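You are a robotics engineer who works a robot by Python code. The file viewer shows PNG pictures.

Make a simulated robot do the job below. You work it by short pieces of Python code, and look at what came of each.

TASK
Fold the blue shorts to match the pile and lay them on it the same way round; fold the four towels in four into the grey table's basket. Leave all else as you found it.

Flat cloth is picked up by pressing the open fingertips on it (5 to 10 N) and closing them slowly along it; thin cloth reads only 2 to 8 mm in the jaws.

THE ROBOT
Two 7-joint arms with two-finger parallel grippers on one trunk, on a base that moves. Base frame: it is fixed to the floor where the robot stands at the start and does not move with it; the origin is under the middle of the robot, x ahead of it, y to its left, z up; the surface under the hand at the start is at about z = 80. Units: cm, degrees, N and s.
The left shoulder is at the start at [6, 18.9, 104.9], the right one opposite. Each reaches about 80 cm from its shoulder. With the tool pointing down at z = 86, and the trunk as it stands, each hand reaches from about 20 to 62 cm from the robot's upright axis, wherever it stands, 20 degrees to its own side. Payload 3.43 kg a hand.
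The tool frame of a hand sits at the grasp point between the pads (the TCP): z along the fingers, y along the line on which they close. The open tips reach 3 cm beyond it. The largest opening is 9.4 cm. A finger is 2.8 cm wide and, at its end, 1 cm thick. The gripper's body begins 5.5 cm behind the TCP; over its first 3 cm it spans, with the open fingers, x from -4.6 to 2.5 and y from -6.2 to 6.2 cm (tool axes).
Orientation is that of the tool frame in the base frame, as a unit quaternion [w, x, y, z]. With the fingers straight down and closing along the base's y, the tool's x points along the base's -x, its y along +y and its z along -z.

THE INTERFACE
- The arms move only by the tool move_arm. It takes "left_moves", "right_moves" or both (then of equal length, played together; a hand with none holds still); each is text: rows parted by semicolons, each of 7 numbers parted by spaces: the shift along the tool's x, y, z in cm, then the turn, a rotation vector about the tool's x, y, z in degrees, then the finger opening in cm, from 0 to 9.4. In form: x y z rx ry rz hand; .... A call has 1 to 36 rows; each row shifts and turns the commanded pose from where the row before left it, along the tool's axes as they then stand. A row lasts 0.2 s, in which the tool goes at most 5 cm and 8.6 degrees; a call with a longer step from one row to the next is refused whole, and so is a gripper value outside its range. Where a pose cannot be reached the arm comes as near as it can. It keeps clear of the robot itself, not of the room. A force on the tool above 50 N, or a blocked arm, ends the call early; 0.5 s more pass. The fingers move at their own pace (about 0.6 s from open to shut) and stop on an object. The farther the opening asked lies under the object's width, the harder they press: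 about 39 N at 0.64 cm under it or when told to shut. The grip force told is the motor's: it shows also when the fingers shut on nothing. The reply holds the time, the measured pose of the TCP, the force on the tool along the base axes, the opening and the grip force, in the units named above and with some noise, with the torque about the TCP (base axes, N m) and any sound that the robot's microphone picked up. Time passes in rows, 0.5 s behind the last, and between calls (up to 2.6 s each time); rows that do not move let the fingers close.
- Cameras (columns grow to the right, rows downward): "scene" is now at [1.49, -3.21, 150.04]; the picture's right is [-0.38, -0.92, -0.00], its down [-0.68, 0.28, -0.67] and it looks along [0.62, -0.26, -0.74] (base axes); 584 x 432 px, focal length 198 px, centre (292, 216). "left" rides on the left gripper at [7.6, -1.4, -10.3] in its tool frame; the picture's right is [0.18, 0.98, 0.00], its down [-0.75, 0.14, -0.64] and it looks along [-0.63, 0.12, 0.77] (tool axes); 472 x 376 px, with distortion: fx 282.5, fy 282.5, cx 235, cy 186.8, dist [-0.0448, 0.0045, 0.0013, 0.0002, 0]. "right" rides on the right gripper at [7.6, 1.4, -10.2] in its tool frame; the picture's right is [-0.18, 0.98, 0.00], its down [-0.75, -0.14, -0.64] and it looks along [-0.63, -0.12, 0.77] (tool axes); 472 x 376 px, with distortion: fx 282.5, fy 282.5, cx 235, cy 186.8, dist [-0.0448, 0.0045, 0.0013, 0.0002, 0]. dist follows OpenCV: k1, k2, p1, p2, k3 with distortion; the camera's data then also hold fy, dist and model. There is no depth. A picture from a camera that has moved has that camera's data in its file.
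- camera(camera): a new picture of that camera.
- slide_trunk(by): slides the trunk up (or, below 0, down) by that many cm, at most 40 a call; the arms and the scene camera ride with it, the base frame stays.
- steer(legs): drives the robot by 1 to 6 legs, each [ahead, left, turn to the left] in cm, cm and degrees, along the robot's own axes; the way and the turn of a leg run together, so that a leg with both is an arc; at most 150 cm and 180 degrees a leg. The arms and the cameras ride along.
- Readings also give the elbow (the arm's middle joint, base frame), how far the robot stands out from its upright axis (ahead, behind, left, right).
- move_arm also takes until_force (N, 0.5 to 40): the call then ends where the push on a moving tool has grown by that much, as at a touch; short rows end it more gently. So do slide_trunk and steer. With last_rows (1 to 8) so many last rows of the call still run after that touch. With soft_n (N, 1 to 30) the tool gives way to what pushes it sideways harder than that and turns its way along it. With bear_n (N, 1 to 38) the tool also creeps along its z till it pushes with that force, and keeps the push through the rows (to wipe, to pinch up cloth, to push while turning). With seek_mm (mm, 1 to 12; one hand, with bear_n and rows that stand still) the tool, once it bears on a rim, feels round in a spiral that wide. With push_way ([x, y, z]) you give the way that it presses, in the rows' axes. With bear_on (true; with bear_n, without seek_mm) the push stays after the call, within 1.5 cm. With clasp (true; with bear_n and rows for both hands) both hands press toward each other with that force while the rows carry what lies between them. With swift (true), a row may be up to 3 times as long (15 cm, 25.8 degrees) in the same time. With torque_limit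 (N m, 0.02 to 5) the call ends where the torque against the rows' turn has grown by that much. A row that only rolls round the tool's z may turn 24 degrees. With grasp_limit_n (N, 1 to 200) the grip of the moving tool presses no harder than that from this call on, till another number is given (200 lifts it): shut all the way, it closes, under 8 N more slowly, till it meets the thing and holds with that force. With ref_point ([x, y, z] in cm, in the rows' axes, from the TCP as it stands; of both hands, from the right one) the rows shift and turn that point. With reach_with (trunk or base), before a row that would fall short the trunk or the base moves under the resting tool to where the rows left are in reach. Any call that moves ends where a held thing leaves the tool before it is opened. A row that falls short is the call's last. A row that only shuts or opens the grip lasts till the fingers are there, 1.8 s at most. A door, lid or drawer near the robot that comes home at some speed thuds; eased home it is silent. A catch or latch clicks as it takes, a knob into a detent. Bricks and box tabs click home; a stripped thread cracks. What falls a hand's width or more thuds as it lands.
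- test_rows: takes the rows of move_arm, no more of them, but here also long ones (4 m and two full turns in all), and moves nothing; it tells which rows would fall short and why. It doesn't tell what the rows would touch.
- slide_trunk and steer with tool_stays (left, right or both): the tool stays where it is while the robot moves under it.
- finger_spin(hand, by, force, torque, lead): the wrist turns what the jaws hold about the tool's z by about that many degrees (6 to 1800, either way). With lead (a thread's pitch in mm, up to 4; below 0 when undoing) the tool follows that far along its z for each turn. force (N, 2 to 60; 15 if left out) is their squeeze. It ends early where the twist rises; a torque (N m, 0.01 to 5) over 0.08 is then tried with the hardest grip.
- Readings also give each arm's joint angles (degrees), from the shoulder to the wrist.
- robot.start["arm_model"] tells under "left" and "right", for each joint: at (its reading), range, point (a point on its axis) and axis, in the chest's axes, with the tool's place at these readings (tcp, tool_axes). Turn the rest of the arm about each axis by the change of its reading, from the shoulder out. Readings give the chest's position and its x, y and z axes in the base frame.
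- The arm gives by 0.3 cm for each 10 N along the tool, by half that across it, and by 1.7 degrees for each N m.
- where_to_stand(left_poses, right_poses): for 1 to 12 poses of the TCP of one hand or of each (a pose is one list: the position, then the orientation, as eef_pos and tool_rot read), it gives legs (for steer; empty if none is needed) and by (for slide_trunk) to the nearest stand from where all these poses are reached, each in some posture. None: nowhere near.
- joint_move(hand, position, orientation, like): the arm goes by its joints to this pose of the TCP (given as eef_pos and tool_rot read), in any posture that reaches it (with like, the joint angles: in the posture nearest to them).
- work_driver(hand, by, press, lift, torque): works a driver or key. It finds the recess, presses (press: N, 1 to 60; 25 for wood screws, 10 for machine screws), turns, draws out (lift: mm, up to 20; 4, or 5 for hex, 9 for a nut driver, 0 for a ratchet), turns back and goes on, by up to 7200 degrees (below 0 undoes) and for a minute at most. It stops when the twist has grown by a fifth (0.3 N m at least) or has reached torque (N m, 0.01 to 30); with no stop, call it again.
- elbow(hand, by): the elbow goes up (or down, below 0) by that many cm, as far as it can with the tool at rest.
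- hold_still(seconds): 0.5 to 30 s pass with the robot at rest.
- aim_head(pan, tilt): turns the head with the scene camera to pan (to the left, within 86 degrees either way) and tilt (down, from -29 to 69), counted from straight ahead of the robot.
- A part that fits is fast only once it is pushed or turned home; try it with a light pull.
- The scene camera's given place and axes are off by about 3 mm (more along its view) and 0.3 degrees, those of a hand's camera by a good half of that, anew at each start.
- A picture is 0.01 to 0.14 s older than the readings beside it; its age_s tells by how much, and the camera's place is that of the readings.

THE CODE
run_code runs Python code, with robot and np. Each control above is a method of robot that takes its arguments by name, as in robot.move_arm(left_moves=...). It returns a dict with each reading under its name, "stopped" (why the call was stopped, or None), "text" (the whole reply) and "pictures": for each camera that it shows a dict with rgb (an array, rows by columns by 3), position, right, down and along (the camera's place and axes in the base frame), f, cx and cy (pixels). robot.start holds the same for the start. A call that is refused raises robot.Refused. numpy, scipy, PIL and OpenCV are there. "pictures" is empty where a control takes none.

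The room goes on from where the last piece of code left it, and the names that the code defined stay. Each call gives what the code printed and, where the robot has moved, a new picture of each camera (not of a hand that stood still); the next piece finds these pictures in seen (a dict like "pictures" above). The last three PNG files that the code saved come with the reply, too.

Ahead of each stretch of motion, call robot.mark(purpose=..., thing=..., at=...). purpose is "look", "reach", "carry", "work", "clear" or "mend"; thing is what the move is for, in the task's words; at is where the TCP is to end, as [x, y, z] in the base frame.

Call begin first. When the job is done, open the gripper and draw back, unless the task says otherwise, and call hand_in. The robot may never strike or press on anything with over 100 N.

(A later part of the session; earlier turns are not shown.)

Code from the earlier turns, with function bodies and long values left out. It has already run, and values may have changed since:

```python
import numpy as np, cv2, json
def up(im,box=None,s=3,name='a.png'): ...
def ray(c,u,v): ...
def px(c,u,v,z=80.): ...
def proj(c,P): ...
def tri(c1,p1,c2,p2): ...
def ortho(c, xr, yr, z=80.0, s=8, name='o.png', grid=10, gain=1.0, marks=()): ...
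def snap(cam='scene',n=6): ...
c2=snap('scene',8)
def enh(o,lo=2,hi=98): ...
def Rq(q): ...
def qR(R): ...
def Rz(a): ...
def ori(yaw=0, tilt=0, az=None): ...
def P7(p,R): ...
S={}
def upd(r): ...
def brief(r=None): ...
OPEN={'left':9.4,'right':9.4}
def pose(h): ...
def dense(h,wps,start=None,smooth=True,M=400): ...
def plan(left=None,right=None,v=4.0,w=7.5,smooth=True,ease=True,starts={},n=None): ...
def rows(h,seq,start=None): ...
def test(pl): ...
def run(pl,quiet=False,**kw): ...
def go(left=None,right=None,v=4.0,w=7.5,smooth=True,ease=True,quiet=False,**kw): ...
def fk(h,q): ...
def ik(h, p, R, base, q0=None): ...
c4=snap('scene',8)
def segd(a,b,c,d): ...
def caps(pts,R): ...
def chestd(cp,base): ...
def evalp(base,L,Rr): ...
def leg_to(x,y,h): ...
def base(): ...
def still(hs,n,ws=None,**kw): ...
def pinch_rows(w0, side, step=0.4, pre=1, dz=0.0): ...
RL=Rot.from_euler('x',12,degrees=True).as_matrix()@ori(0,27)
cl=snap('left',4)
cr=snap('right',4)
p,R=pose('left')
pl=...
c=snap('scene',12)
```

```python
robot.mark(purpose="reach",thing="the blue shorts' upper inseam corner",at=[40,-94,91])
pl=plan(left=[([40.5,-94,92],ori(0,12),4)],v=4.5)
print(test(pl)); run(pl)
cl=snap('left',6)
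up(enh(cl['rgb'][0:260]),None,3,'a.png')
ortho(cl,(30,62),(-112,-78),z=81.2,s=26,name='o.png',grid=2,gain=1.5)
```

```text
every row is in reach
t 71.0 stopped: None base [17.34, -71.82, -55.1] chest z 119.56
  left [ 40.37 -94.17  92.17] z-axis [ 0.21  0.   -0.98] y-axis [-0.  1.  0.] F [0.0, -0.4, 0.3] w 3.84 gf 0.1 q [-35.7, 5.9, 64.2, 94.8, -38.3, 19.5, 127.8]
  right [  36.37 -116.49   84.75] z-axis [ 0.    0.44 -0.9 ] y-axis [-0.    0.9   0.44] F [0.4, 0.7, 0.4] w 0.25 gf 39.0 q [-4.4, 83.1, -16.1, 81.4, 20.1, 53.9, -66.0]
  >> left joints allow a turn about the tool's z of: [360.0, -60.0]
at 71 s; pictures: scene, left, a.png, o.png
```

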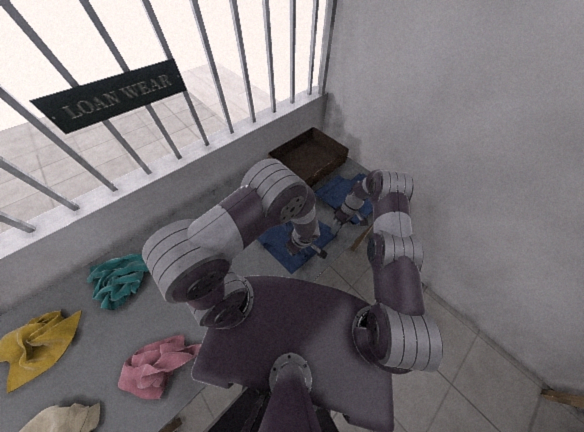

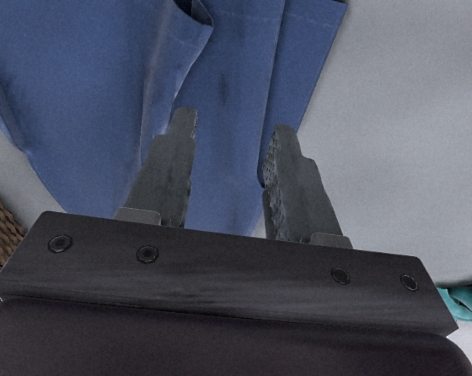

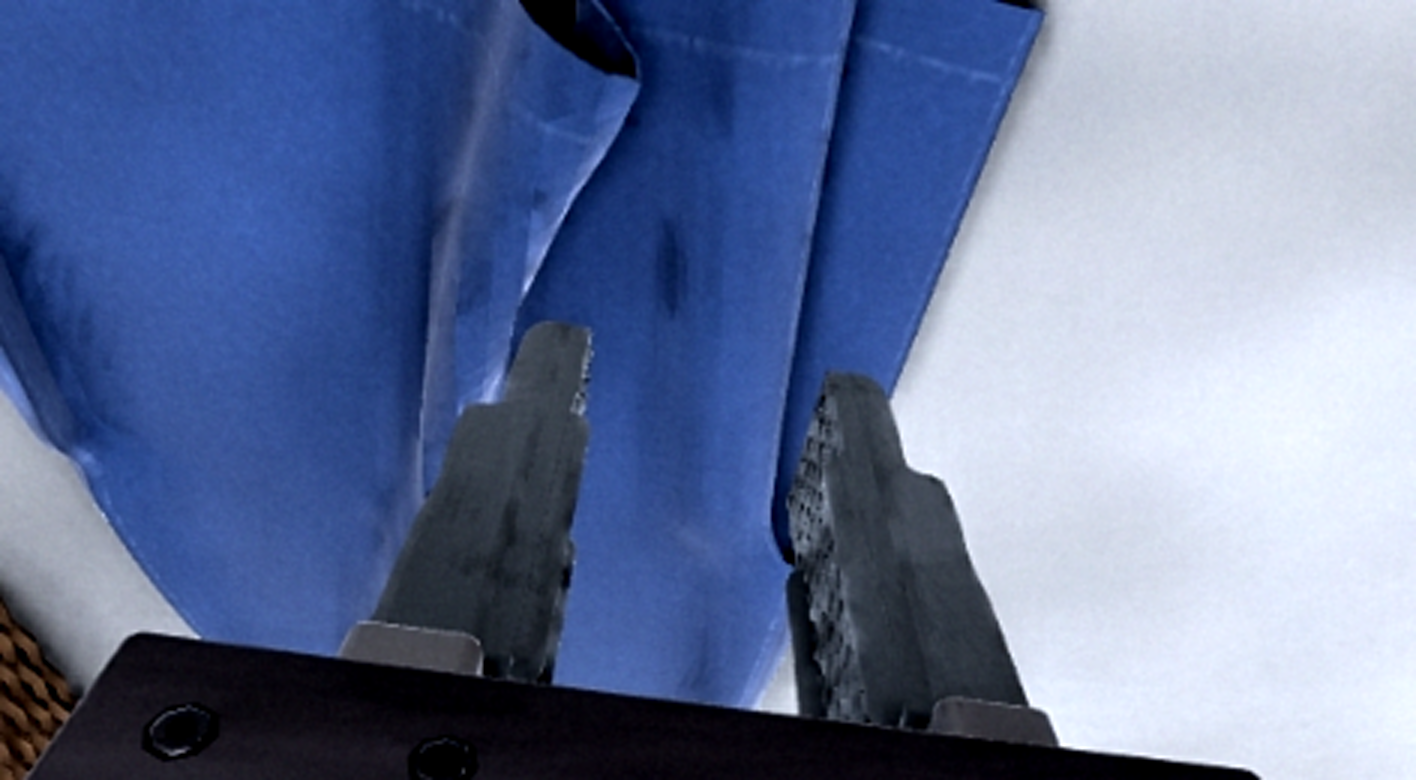

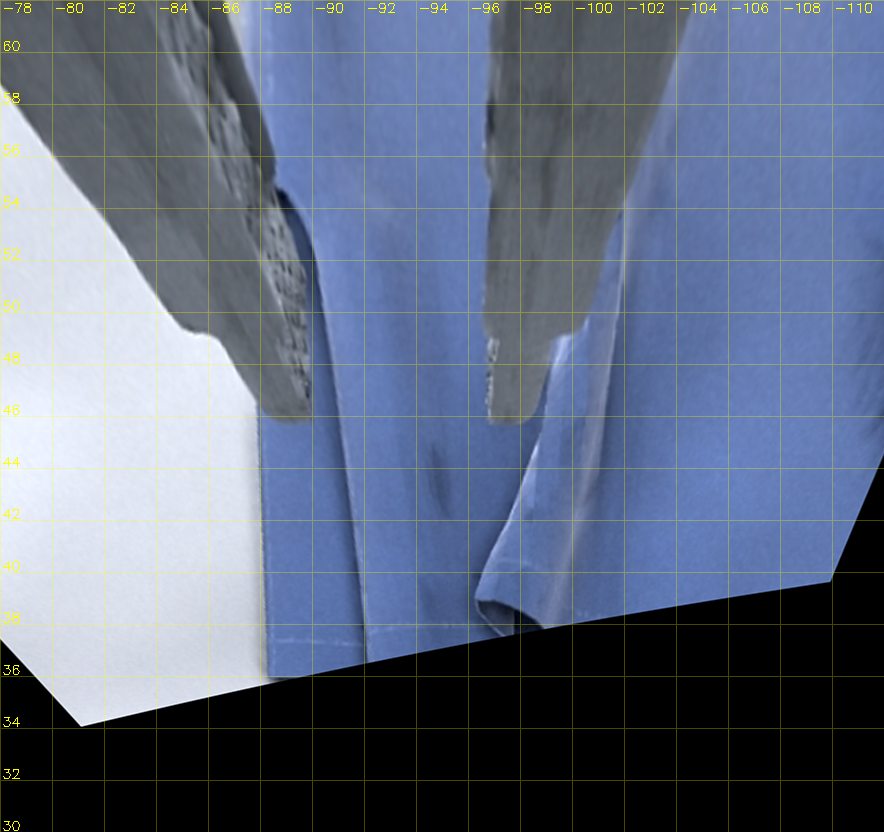

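```python
robot.mark(purpose="work",thing="smooth the blue shorts' upper leg",at=[38.7,-89.3,84])
go(left=[([38.7,-94.4,84.9],ori(0,12),0)],right=[([36.6,-116.2,84.2],ori(0,17,90),0)],v=2.5,w=4,quiet=True)
def down_way(h): return [float(x) for x in pose(h)[1].T@np.array([0,0,-1.])]
still(['right'],5,bear_n=5,bear_on=True,push_way=down_way('right')); brief()
still(['left'],5,bear_n=2.5,push_way=down_way('left')); brief()
```

```text
t 73.5 stopped: None base [17.34, -71.82, -55.1] chest z 119.56
  left [ 38.66 -94.35  85.05] z-axis [ 0.2  -0.   -0.98] y-axis [-0.  1. -0.] F [-0.5, 0.0, 0.2] w 0.0 gf 27.3 q [-38.8, 14.9, 76.5, 77.9, -45.7, 16.2, 138.9]
  right [  36.54 -116.25   84.02] z-axis [-0.    0.3  -0.96] y-axis [0.   0.96 0.3 ] F [-0.7, 0.5, 4.4] w 0.25 gf 38.9 q [-7.1, 79.0, -14.4, 88.7, 17.3, 41.1, -62.8]
  >> right joints allow a turn about the tool's z of: [230.0, -100.0]
t 75.0 stopped: None base [17.34, -71.82, -55.1] chest z 119.56
  left [ 38.66 -94.33  84.64] z-axis [ 0.2  -0.   -0.98] y-axis [-0.  1. -0.] F [0.0, -0.5, 0.2] w 0.0 gf 26.8 q [-38.7, 15.4, 77.2, 76.8, -46.2, 16.1, 139.4]
  right [  36.54 -116.26   84.03] z-axis [-0.    0.3  -0.96] y-axis [0.   0.96 0.3 ] F [-0.6, 0.6, 4.2] w 0.25 gf 38.7 q [-7.1, 79.0, -14.4, 88.7, 17.3, 41.1, -62.7]
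  >> left joints allow a turn about the tool's z of: [360.0, -50.0]
at 75 s; pictures: scene, right, left
```

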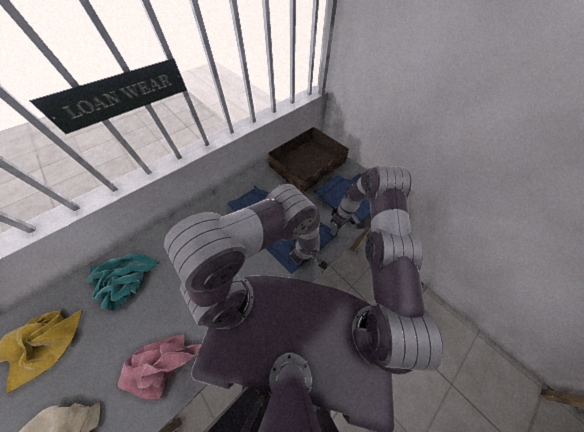

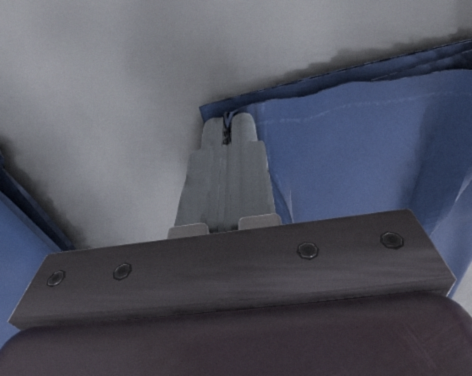

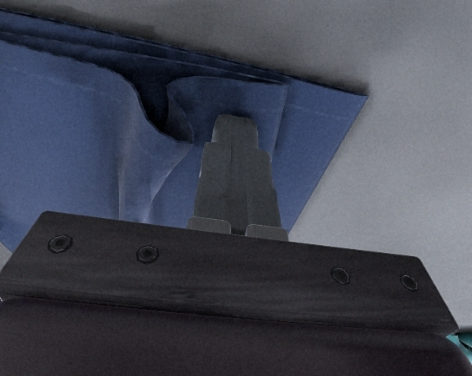

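```python
rw='; '.join(['0 0 0 0 0 0 0']*6+['0 0.62 0 0 0 0 0']*8)
upd(robot.move_arm(left_moves=rw,bear_n=3.5,push_way=down_way('left'))); brief()
cl=snap('left',4); ortho(cl,(30,62),(-112,-78),z=81.0,s=26,name='o.png',grid=2,gain=1.5)
```

```text
t 78.3 stopped: None base [17.34, -71.82, -55.1] chest z 119.56
  left [ 38.68 -89.34  83.71] z-axis [ 0.2  -0.   -0.98] y-axis [-0.  1. -0.] F [-0.6, -1.0, 1.1] w 0.0 gf 26.9 q [-39.6, 3.2, 93.4, 75.6, -54.0, 14.3, 148.4]
  right [  36.54 -116.25   84.03] z-axis [-0.    0.3  -0.96] y-axis [0.   0.96 0.3 ] F [-0.6, 0.7, 4.1] w 0.25 gf 38.5 q [-7.1, 79.0, -14.4, 88.7, 17.3, 41.1, -62.7]
  >> left joints allow a turn about the tool's z of: [360.0, -30.0]
at 78 s; pictures: scene, left, o.png
```

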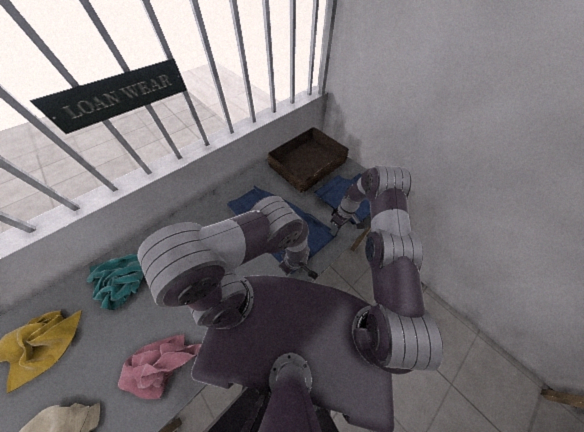

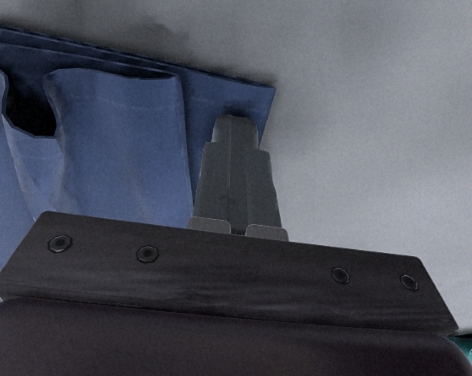

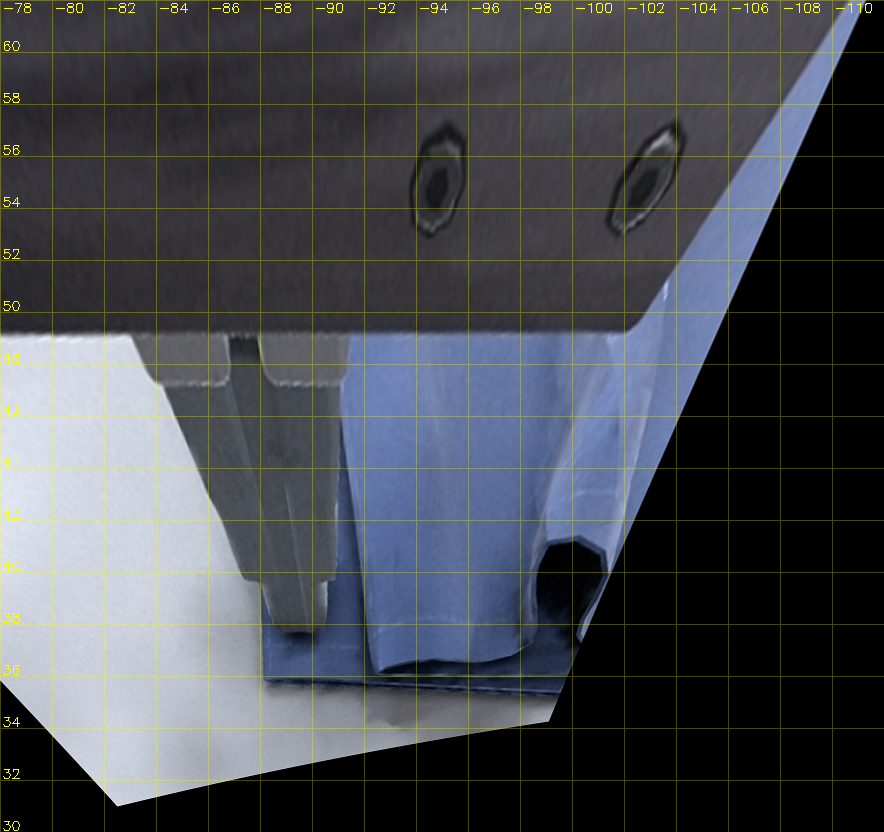

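```python
robot.mark(purpose="mend",thing="smooth the blue shorts' upper leg",at=[38.7,-90,84])
upd(robot.move_arm(right_moves='0 0.55 0 0 0 0 1.4; 0 0.25 0 0 0 0 1.9; 0 0.25 0 0 0 0 2.4; 0 0 0 0 0 0 2.4; 0 0 0 0 0 0 2.4',bear_n=5,bear_on=True,push_way=down_way('right'))); OPEN['right']=2.4
go(left=[([38.7,-90.3,85.3],None),([38.7,-94.0,85.3],None),([38.7,-94.4,83.95],None)],v=2,quiet=True)
still(['left'],5,bear_n=4.5,bear_on=True,push_way=down_way('left')); brief()
```

```text
t 82.4 stopped: None base [17.34, -71.82, -55.1] chest z 119.68
  left [ 38.67 -94.39  83.91] z-axis [ 0.2  -0.   -0.98] y-axis [-0.  1. -0.] F [0.6, 0.1, 3.4] w 0.0 gf 27.2 q [-38.8, 17.6, 77.1, 75.3, -47.8, 15.7, 141.1]
  right [  36.55 -115.25   83.86] z-axis [ 0.    0.29 -0.96] y-axis [-0.    0.96  0.29] F [0.3, 1.0, 5.9] w 2.42 gf 0.0 q [-7.9, 78.2, -13.6, 90.6, 18.5, 39.0, -63.5]
  >> left joints allow a turn about the tool's z of: [360.0, -40.0]
at 82 s; pictures: scene, right, left
```

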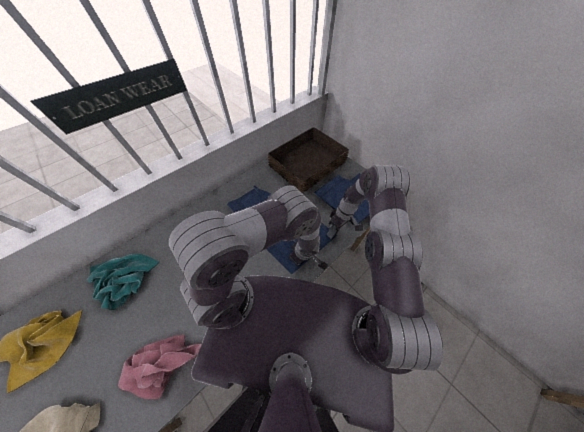

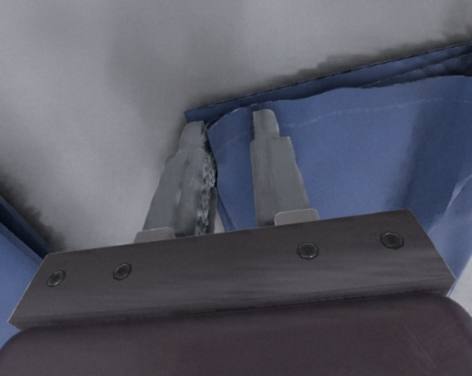

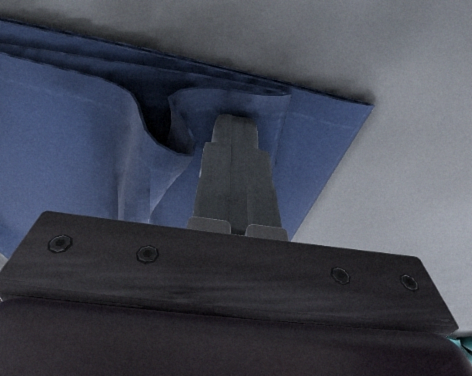

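```python
rw='; '.join(['0 0.54 0 0 0 0 0']*8)
upd(robot.move_arm(left_moves=rw,bear_n=4.5,push_way=down_way('left'))); brief()
cl=snap('left',4); cr=snap('right',3); ortho(cl,(30,52),(-112,-78),z=81.0,s=26,name='o.png',grid=2,gain=1.5); up(enh(cr['rgb'][0:240,120:472]),None,3,'b.png')
```

```text
t 84.9 stopped: None base [17.34, -71.82, -55.1] chest z 119.67
  left [ 38.63 -90.33  83.83] z-axis [ 0.2  -0.01 -0.98] y-axis [-0.    1.   -0.01] F [0.7, -3.4, 4.6] w 0.0 gf 26.8 q [-39.7, 5.9, 90.6, 75.5, -54.3, 14.6, 148.7]
  right [  36.55 -115.26   83.87] z-axis [-0.    0.29 -0.96] y-axis [-0.    0.96  0.29] F [-0.1, 0.6, 3.8] w 2.42 gf 0.1 q [-7.9, 78.1, -13.4, 90.6, 18.4, 38.9, -63.3]
  >> left joints allow a turn about the tool's z of: [360.0, -30.0]
at 85 s; pictures: scene, left, o.png, b.png
```

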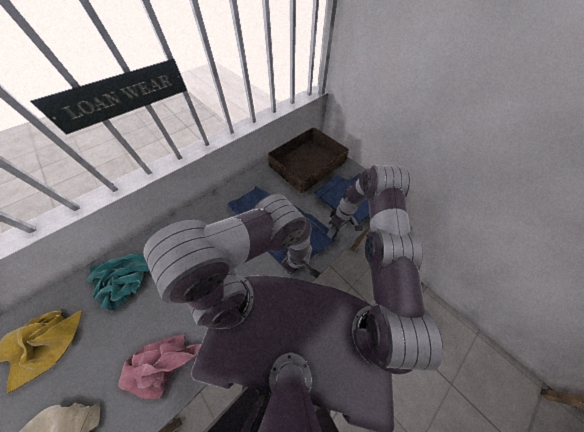

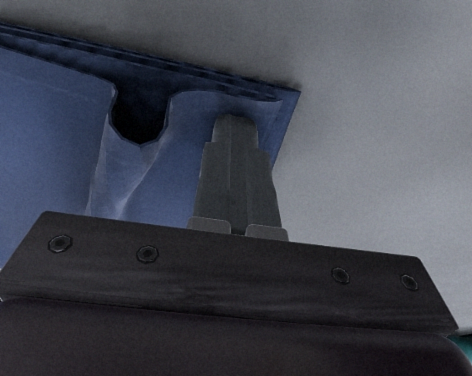

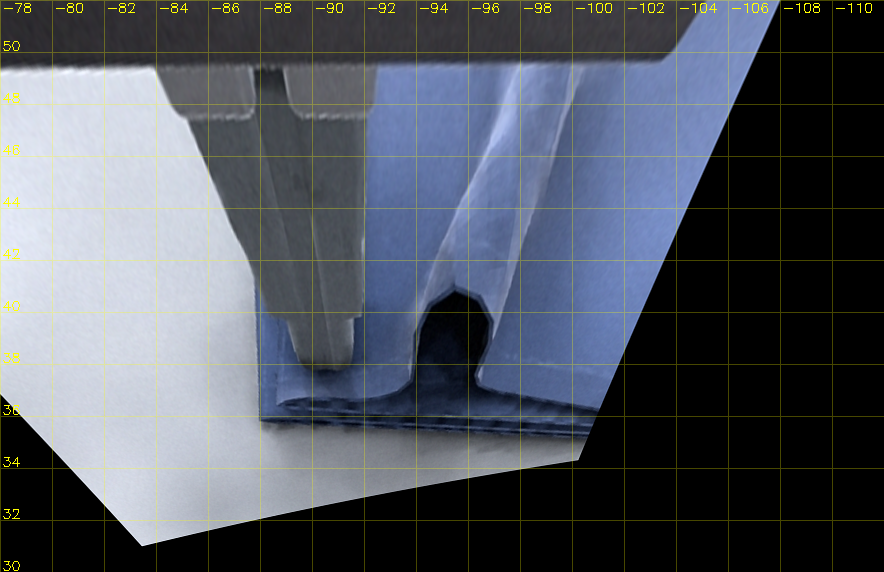

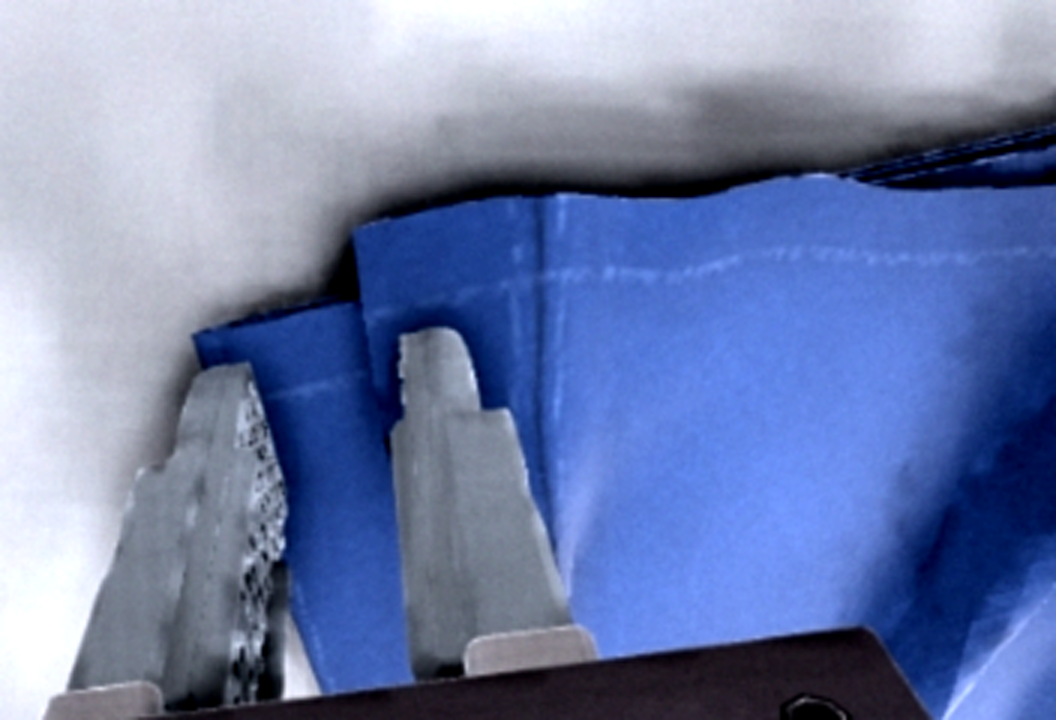

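```python
ortho(cr,(28,48),(-124,-96),z=81.0,s=32,name='o.png',grid=2,gain=1.5)
print(px(cr,120+545/3,200/3,81.0),px(cr,120+355/3,230/3,81.0),px(cr,120+195/3,335/3,80.4))
```

```text
[  33.67457238 -110.25358232   81.        ] [  33.28106249 -113.53066722   81.        ] [  34.4105132  -116.39928427   80.4       ]
at 85 s; pictures: o.png
```

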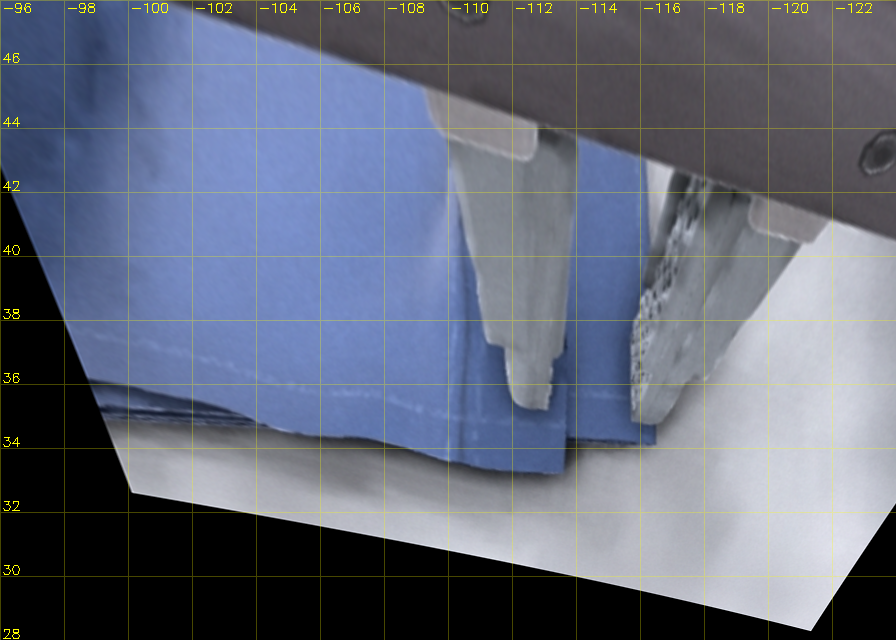

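```python
robot.mark(purpose="mend",thing="smooth the blue shorts' upper leg",at=[37.5,-115.2,84])
Rr=ori(0,14,90)
go(right=[([36.6,-115,85.6],None,2.4),([37,-109.5,85.7],Rr,0),([37,-109,83.95],Rr,0)],v=2.2,quiet=True)
still(['right'],5,bear_n=4.5,bear_on=True,push_way=down_way('right')); brief()
if S['right_force'][2]>2:
    d=pose('right')[1].T@np.array([0.5,-6.4,0])/11
    upd(robot.move_arm(right_moves='; '.join(['%.3f %.3f %.3f 0 0 0 0'%tuple(d)]*11),bear_n=4.5,push_way=down_way('right'))); brief()
cl=snap('left',3); cr=snap('right',3); ortho(cr,(28,48),(-124,-96),z=81.0,s=32,name='o.png',grid=2,gain=1.5); up(enh(cl['rgb'][0:240]),None,2,'b.png')
```

```text
t 87.7 stopped: None base [17.34, -71.82, -55.1] chest z 119.67
  left [ 38.65 -90.3   83.83] z-axis [ 0.2  -0.01 -0.98] y-axis [-0.    1.   -0.01] F [-0.1, -2.7, 4.7] w 0.0 gf 27.3 q [-39.7, 6.0, 90.4, 75.6, -54.2, 14.6, 148.5]
  right [  37.   -108.95   83.76] z-axis [-0.    0.24 -0.97] y-axis [0.   0.97 0.24] F [0.5, 0.3, 4.4] w 0.0 gf 30.1 q [-15.4, 71.7, -9.3, 102.6, 24.5, 26.3, -63.1]
  >> right joints allow a turn about the tool's z of: [230.0, -110.0]
t 90.3 stopped: None base [17.34, -71.82, -55.1] chest z 119.67
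  left [ 38.64 -90.32  83.83] z-axis [ 0.2  -0.01 -0.98] y-axis [-0.    1.   -0.01] F [-0.4, -2.9, 4.9] w 0.0 gf 27.2 q [-39.7, 6.0, 90.5, 75.6, -54.2, 14.6, 148.5]
  right [  37.41 -115.19   83.77] z-axis [-0.01  0.25 -0.97] y-axis [0.   0.97 0.25] F [-0.7, 3.4, 4.5] w 0.0 gf 30.3 q [-9.7, 76.9, -11.9, 90.3, 16.5, 36.3, -60.0]
  >> right joints allow a turn about the tool's z of: [230.0, -110.0]
at 90 s; pictures: scene, right, o.png, b.png
```

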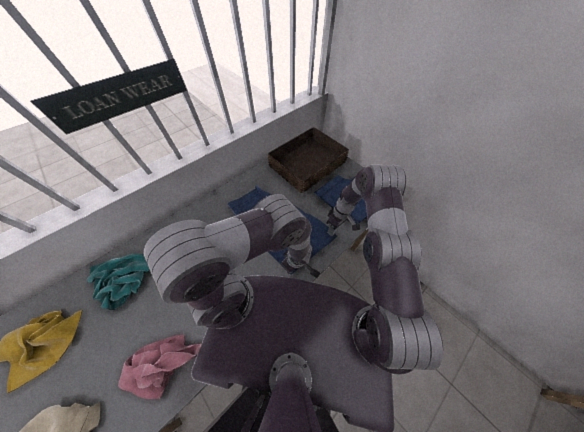

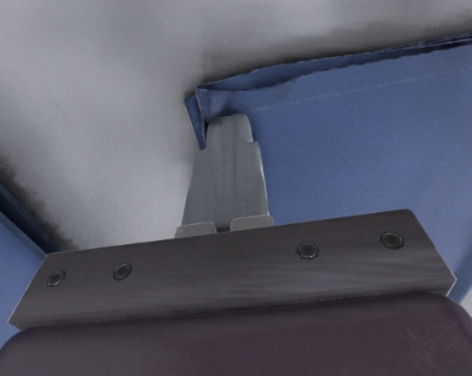

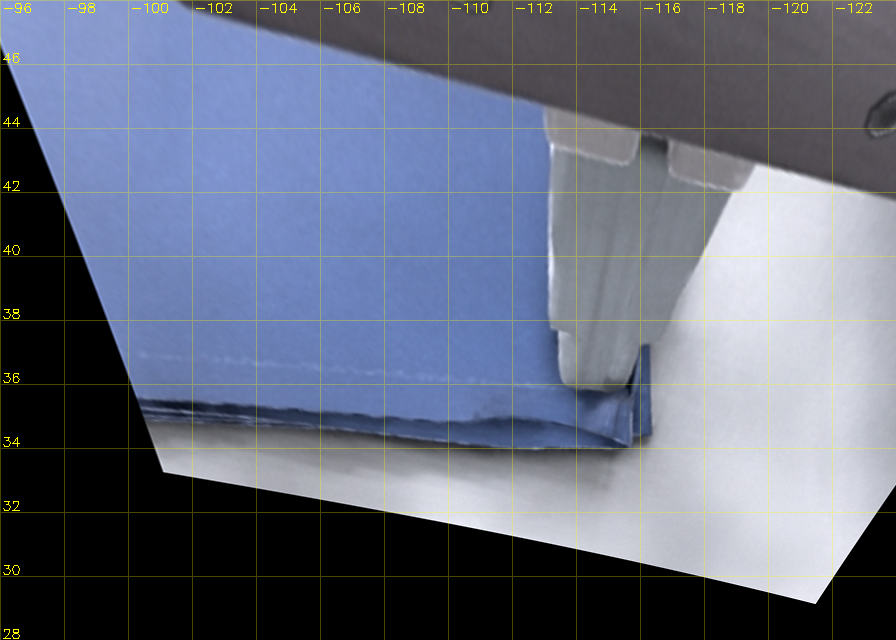

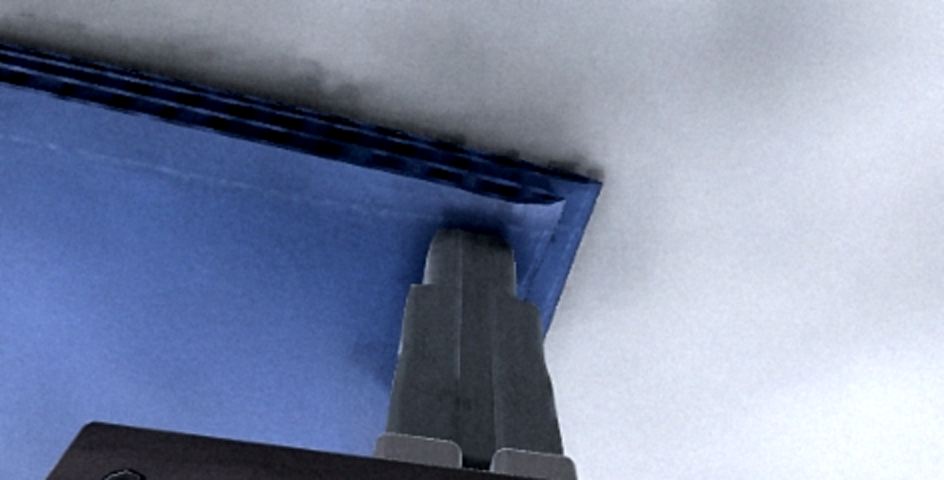

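```python
ortho(c2,(-100,60),(-200,-110),z=0,s=6,name='o.png',grid=10,gain=1.6)
ortho(c4,(-40,110),(-190,-110),z=0,s=6,name='b.png',grid=10,gain=1.8)
ortho(c4,(20,110),(-175,-110),z=90,s=10,name='c.png',grid=5,gain=1.8)
```

```text
at 90 s; pictures: o.png, b.png, c.png
```

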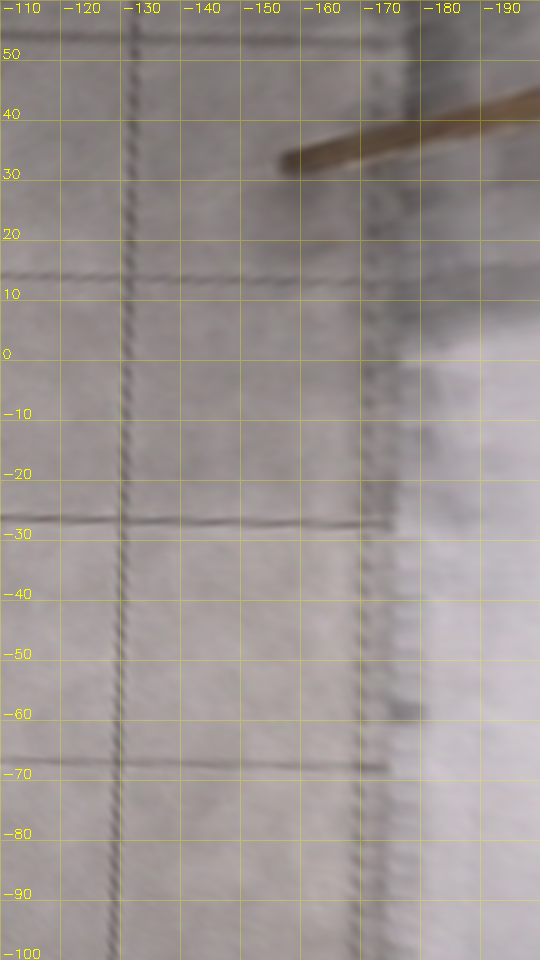

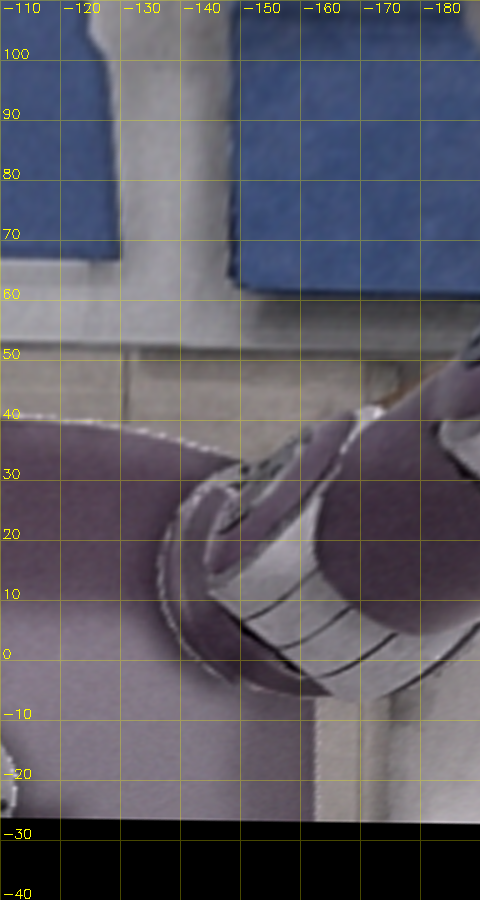

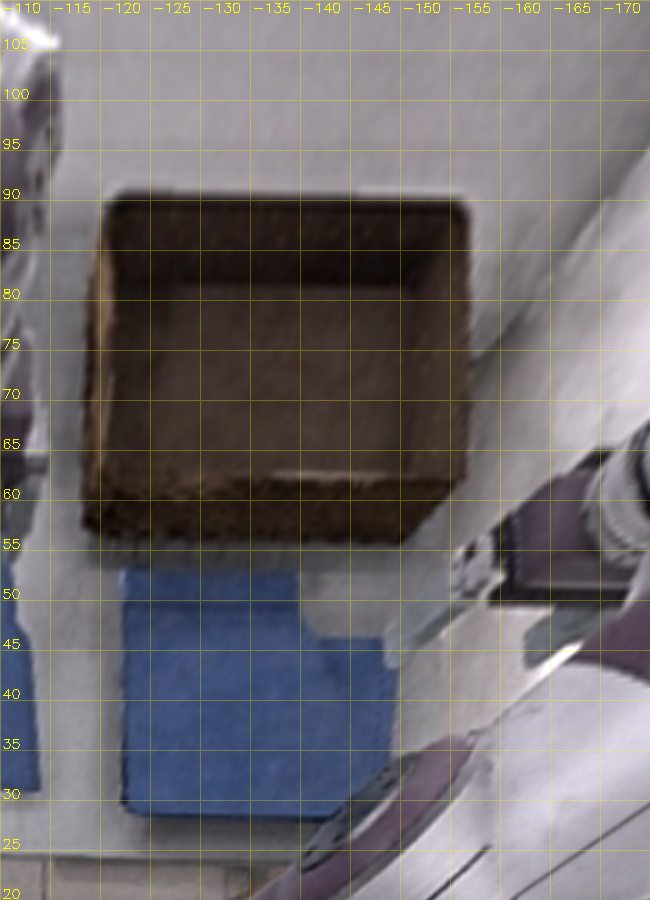

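```python
robot.mark(purpose="clear",thing="the half-folded blue shorts",at=[44,-90,99])
pl=plan(left=[([38.9,-90.3,87.5],ori(2,12,0),0),([45,-90,99],ori(25,8,0),6)],right=[([37.4,-115.4,87.5],ori(2,13,90),0),([36,-113,99],ori(25,0),6)],v=4.5,w=8)
t=test(pl); print(t)
if t.startswith('every'):
    run(pl)
    robot.mark(purpose="reach",thing="the blue shorts at the crotch line",at=[50,-108,99])
    upd(robot.steer(legs=[leg_to(6,-101,-1)])); brief()
    upd(robot.aim_head(pan=0,tilt=52))
    c=snap('scene',10); ortho(c,(22,95),(-165,-75),z=81,s=12,name='o.png',grid=5,gain=1.6)
```

```text
every row is in reach
t 92.0 stopped: None base [17.34, -71.82, -55.1] chest z 119.66
  left [ 45.03 -89.82  98.82] z-axis [ 0.14  0.   -0.99] y-axis [-0.42  0.91 -0.06] F [0.2, 0.2, -0.1] w 6.04 gf 0.1 q [-21.5, -7.7, 55.7, 112.2, -23.8, 19.5, 124.1]
  right [  36.03 -113.09   98.87] z-axis [ 0.01 -0.   -1.  ] y-axis [-0.42  0.91 -0.  ] F [0.3, -0.1, 0.0] w 5.95 gf 0.0 q [-15.2, 46.7, -11.2, 115.8, 0.5, 28.3, -65.4]
  >> left joints allow a turn about the tool's z of: [340.0, -50.0]
  >> right joints allow a turn about the tool's z of: [230.0, -100.0]
t 95.0 stopped: None base [6.49, -100.84, 0.7] chest z 119.67
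  left [ 37.1  -88.07  98.81] z-axis [ 0.08  0.11 -0.99] y-axis [-0.98  0.16 -0.06] F [0.4, -0.1, -0.1] w 6.04 gf 0.1 q [-21.6, -7.8, 55.9, 112.1, -24.1, 19.6, 124.4]
  right [  51.22 -108.59   98.91] z-axis [ 0.  0. -1.] y-axis [-0.99  0.16 -0.  ] F [0.0, 0.1, 0.2] w 5.95 gf 0.1 q [-15.2, 46.6, -11.2, 115.9, 0.6, 28.3, -65.4]
at 96 s; pictures: scene, right, left, o.png
```

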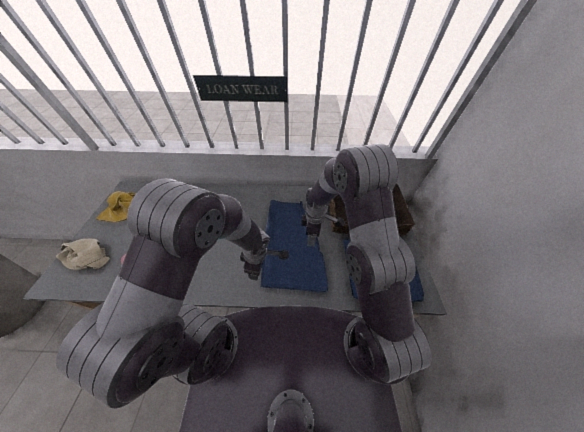

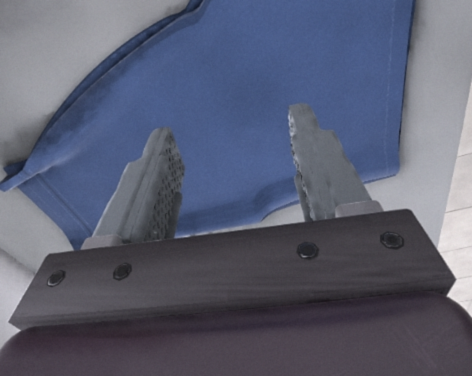

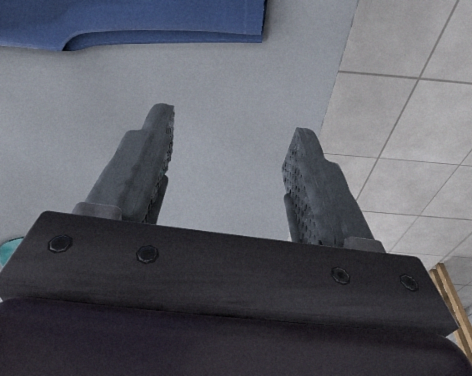

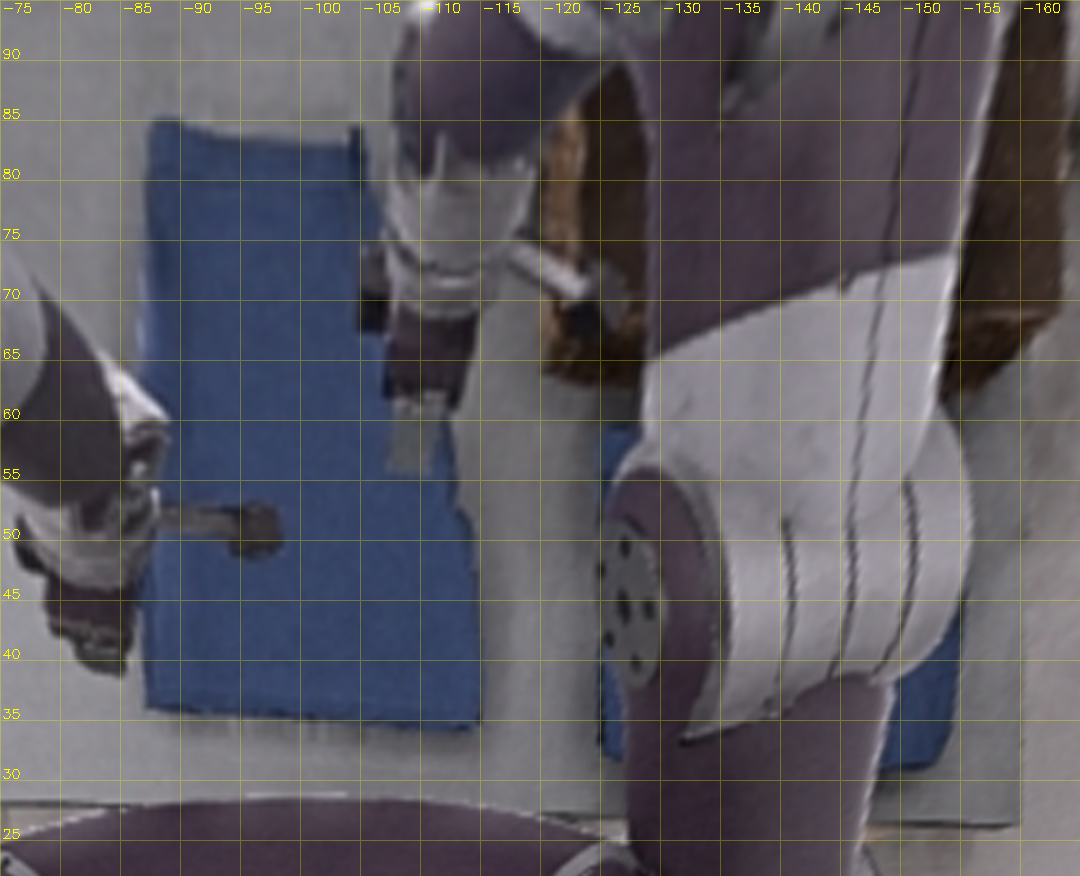

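```python
cr=snap('right',5); cl=snap('left',4)
up(enh(cr['rgb'][0:270]),None,3,'a.png')
ortho(cr,(30,90),(-122,-80),z=81.0,s=16,name='o.png',grid=2,gain=1.3)
ortho(cl,(30,65),(-100,-80),z=80.7,s=20,name='b.png',grid=2,gain=1.5)
```

```text
at 96 s; pictures: a.png, o.png, b.png
```

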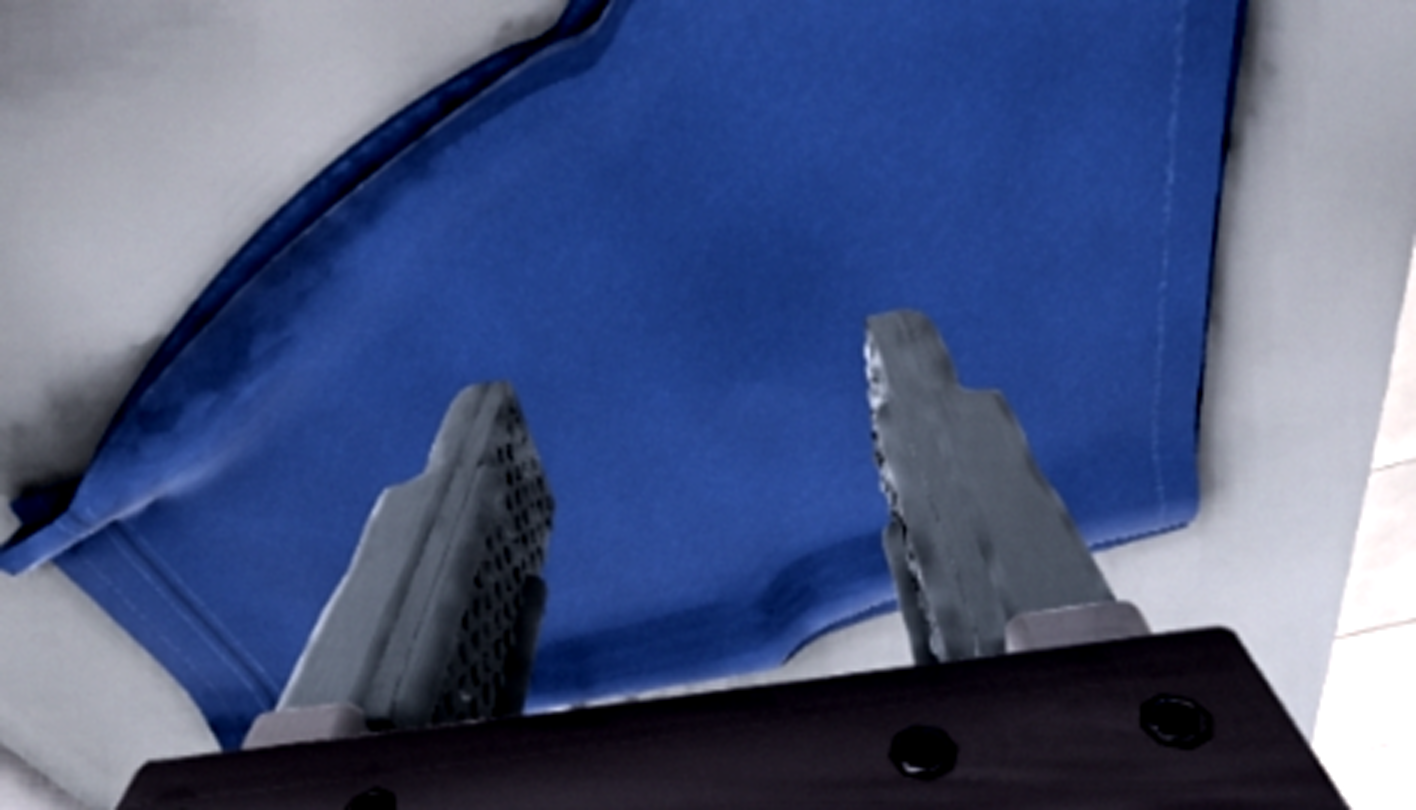

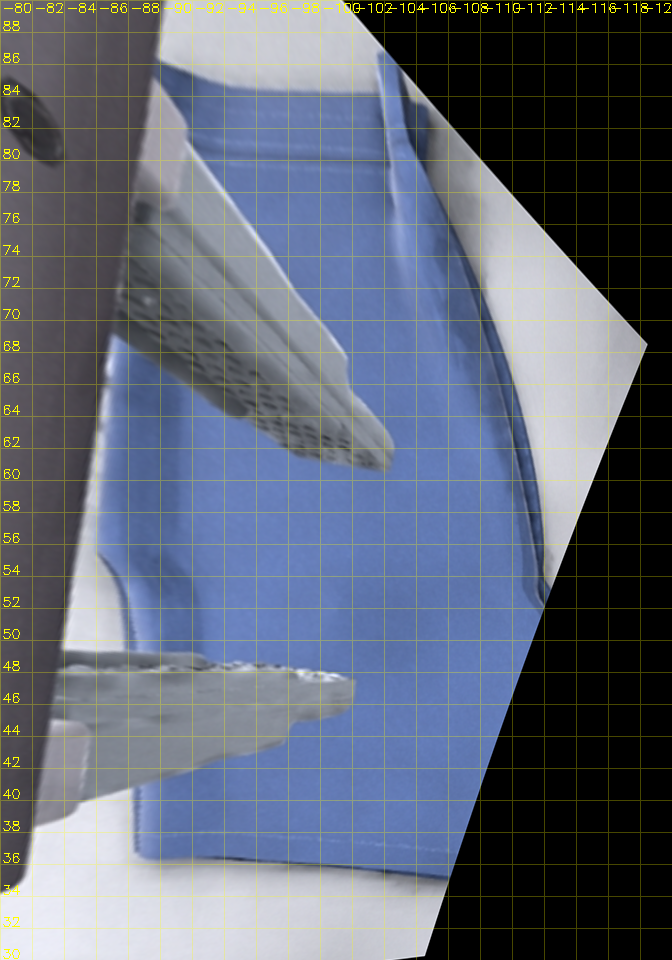

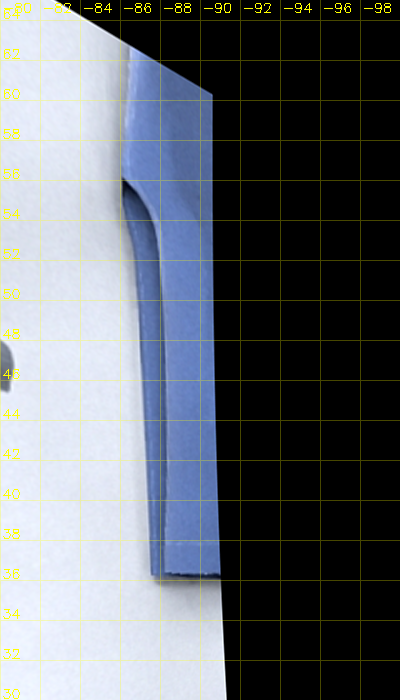

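```python
robot.mark(purpose="reach",thing="the blue shorts at the crotch line",at=[55.6,-110.6,83.7])
Ry=ori(87.5,0)
pl=plan(left=[([53,-89.3,92],ori(86,2,0),7.6),([56.5,-89.5,84.4],Ry,7.6)],right=[([55,-110.3,92],Ry,7.6),([55.6,-110.6,84.3],Ry,7.6)],v=4)
t=test(pl); print(t)
if t.startswith('every'):
    run(pl,quiet=True)
    still(['left','right'],6,bear_n=7,bear_on=True); brief()
```

```text
every row is in reach
t 100.3 stopped: None base [6.49, -100.84, 0.7] chest z 119.69
  left [ 56.52 -89.56  83.94] z-axis [ 0.01  0.   -1.  ] y-axis [-1.    0.05 -0.01] F [-0.6, -1.6, 6.1] w 7.53 gf 0.1 q [-10.6, 51.1, 37.7, 62.5, -0.4, 28.2, 97.7]
  right [  55.72 -110.62   83.69] z-axis [ 0.01 -0.   -1.  ] y-axis [-1.    0.04 -0.01] F [-0.7, -0.2, 7.3] w 7.53 gf 0.2 q [-11.3, 71.1, -6.2, 94.9, -0.2, 19.9, -75.4]
  >> left joints allow a turn about the tool's z of: [270.0, -70.0]
  >> right joints allow a turn about the tool's z of: [250.0, -90.0]
at 100 s; pictures: scene, right, left
```

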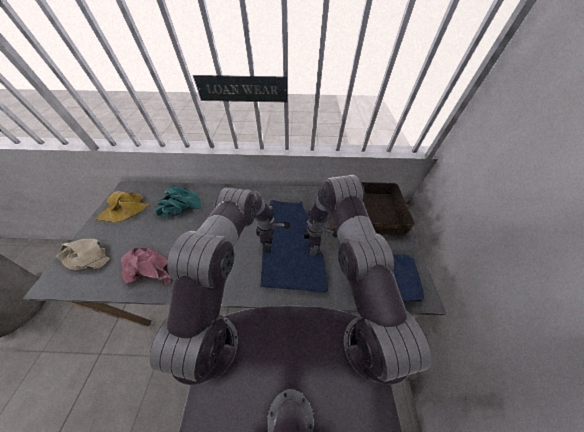

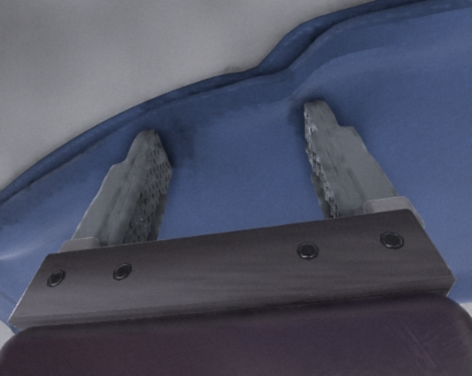

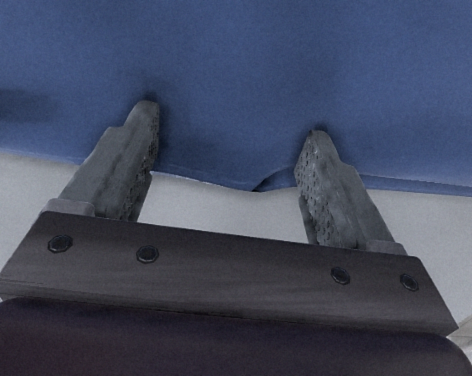

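```python
rw=pinch_rows(7.6,0,step=0.42)
upd(robot.move_arm(left_moves=rw,right_moves=rw,bear_n=7)); OPEN['left']=OPEN['right']=0; brief()
cr=snap('right',4); up(enh(cr['rgb'][0:240,60:420]),None,3,'a.png')
c=snap('scene',8); ortho(c,(22,95),(-135,-75),z=81,s=12,name='o.png',grid=5,gain=1.6)
```

```text
t 104.4 stopped: None base [6.49, -100.85, 0.7] chest z 119.68
  left [ 56.57 -89.61  83.97] z-axis [ 0. -0. -1.] y-axis [-1.    0.05 -0.  ] F [-0.1, -2.7, 7.8] w 0.81 gf 33.1 q [-10.6, 51.4, 37.3, 62.2, 0.1, 28.8, 97.3]
  right [  55.7  -110.54   83.91] z-axis [ 0.  0. -1.] y-axis [-1.    0.04  0.  ] F [-0.4, 0.6, 7.3] w 0.9 gf 38.9 q [-11.3, 70.8, -6.1, 94.8, 0.5, 20.5, -76.4]
  >> left joints allow a turn about the tool's z of: [270.0, -70.0]
  >> right joints allow a turn about the tool's z of: [250.0, -90.0]
at 104 s; pictures: scene, right, left, a.png, o.png
```

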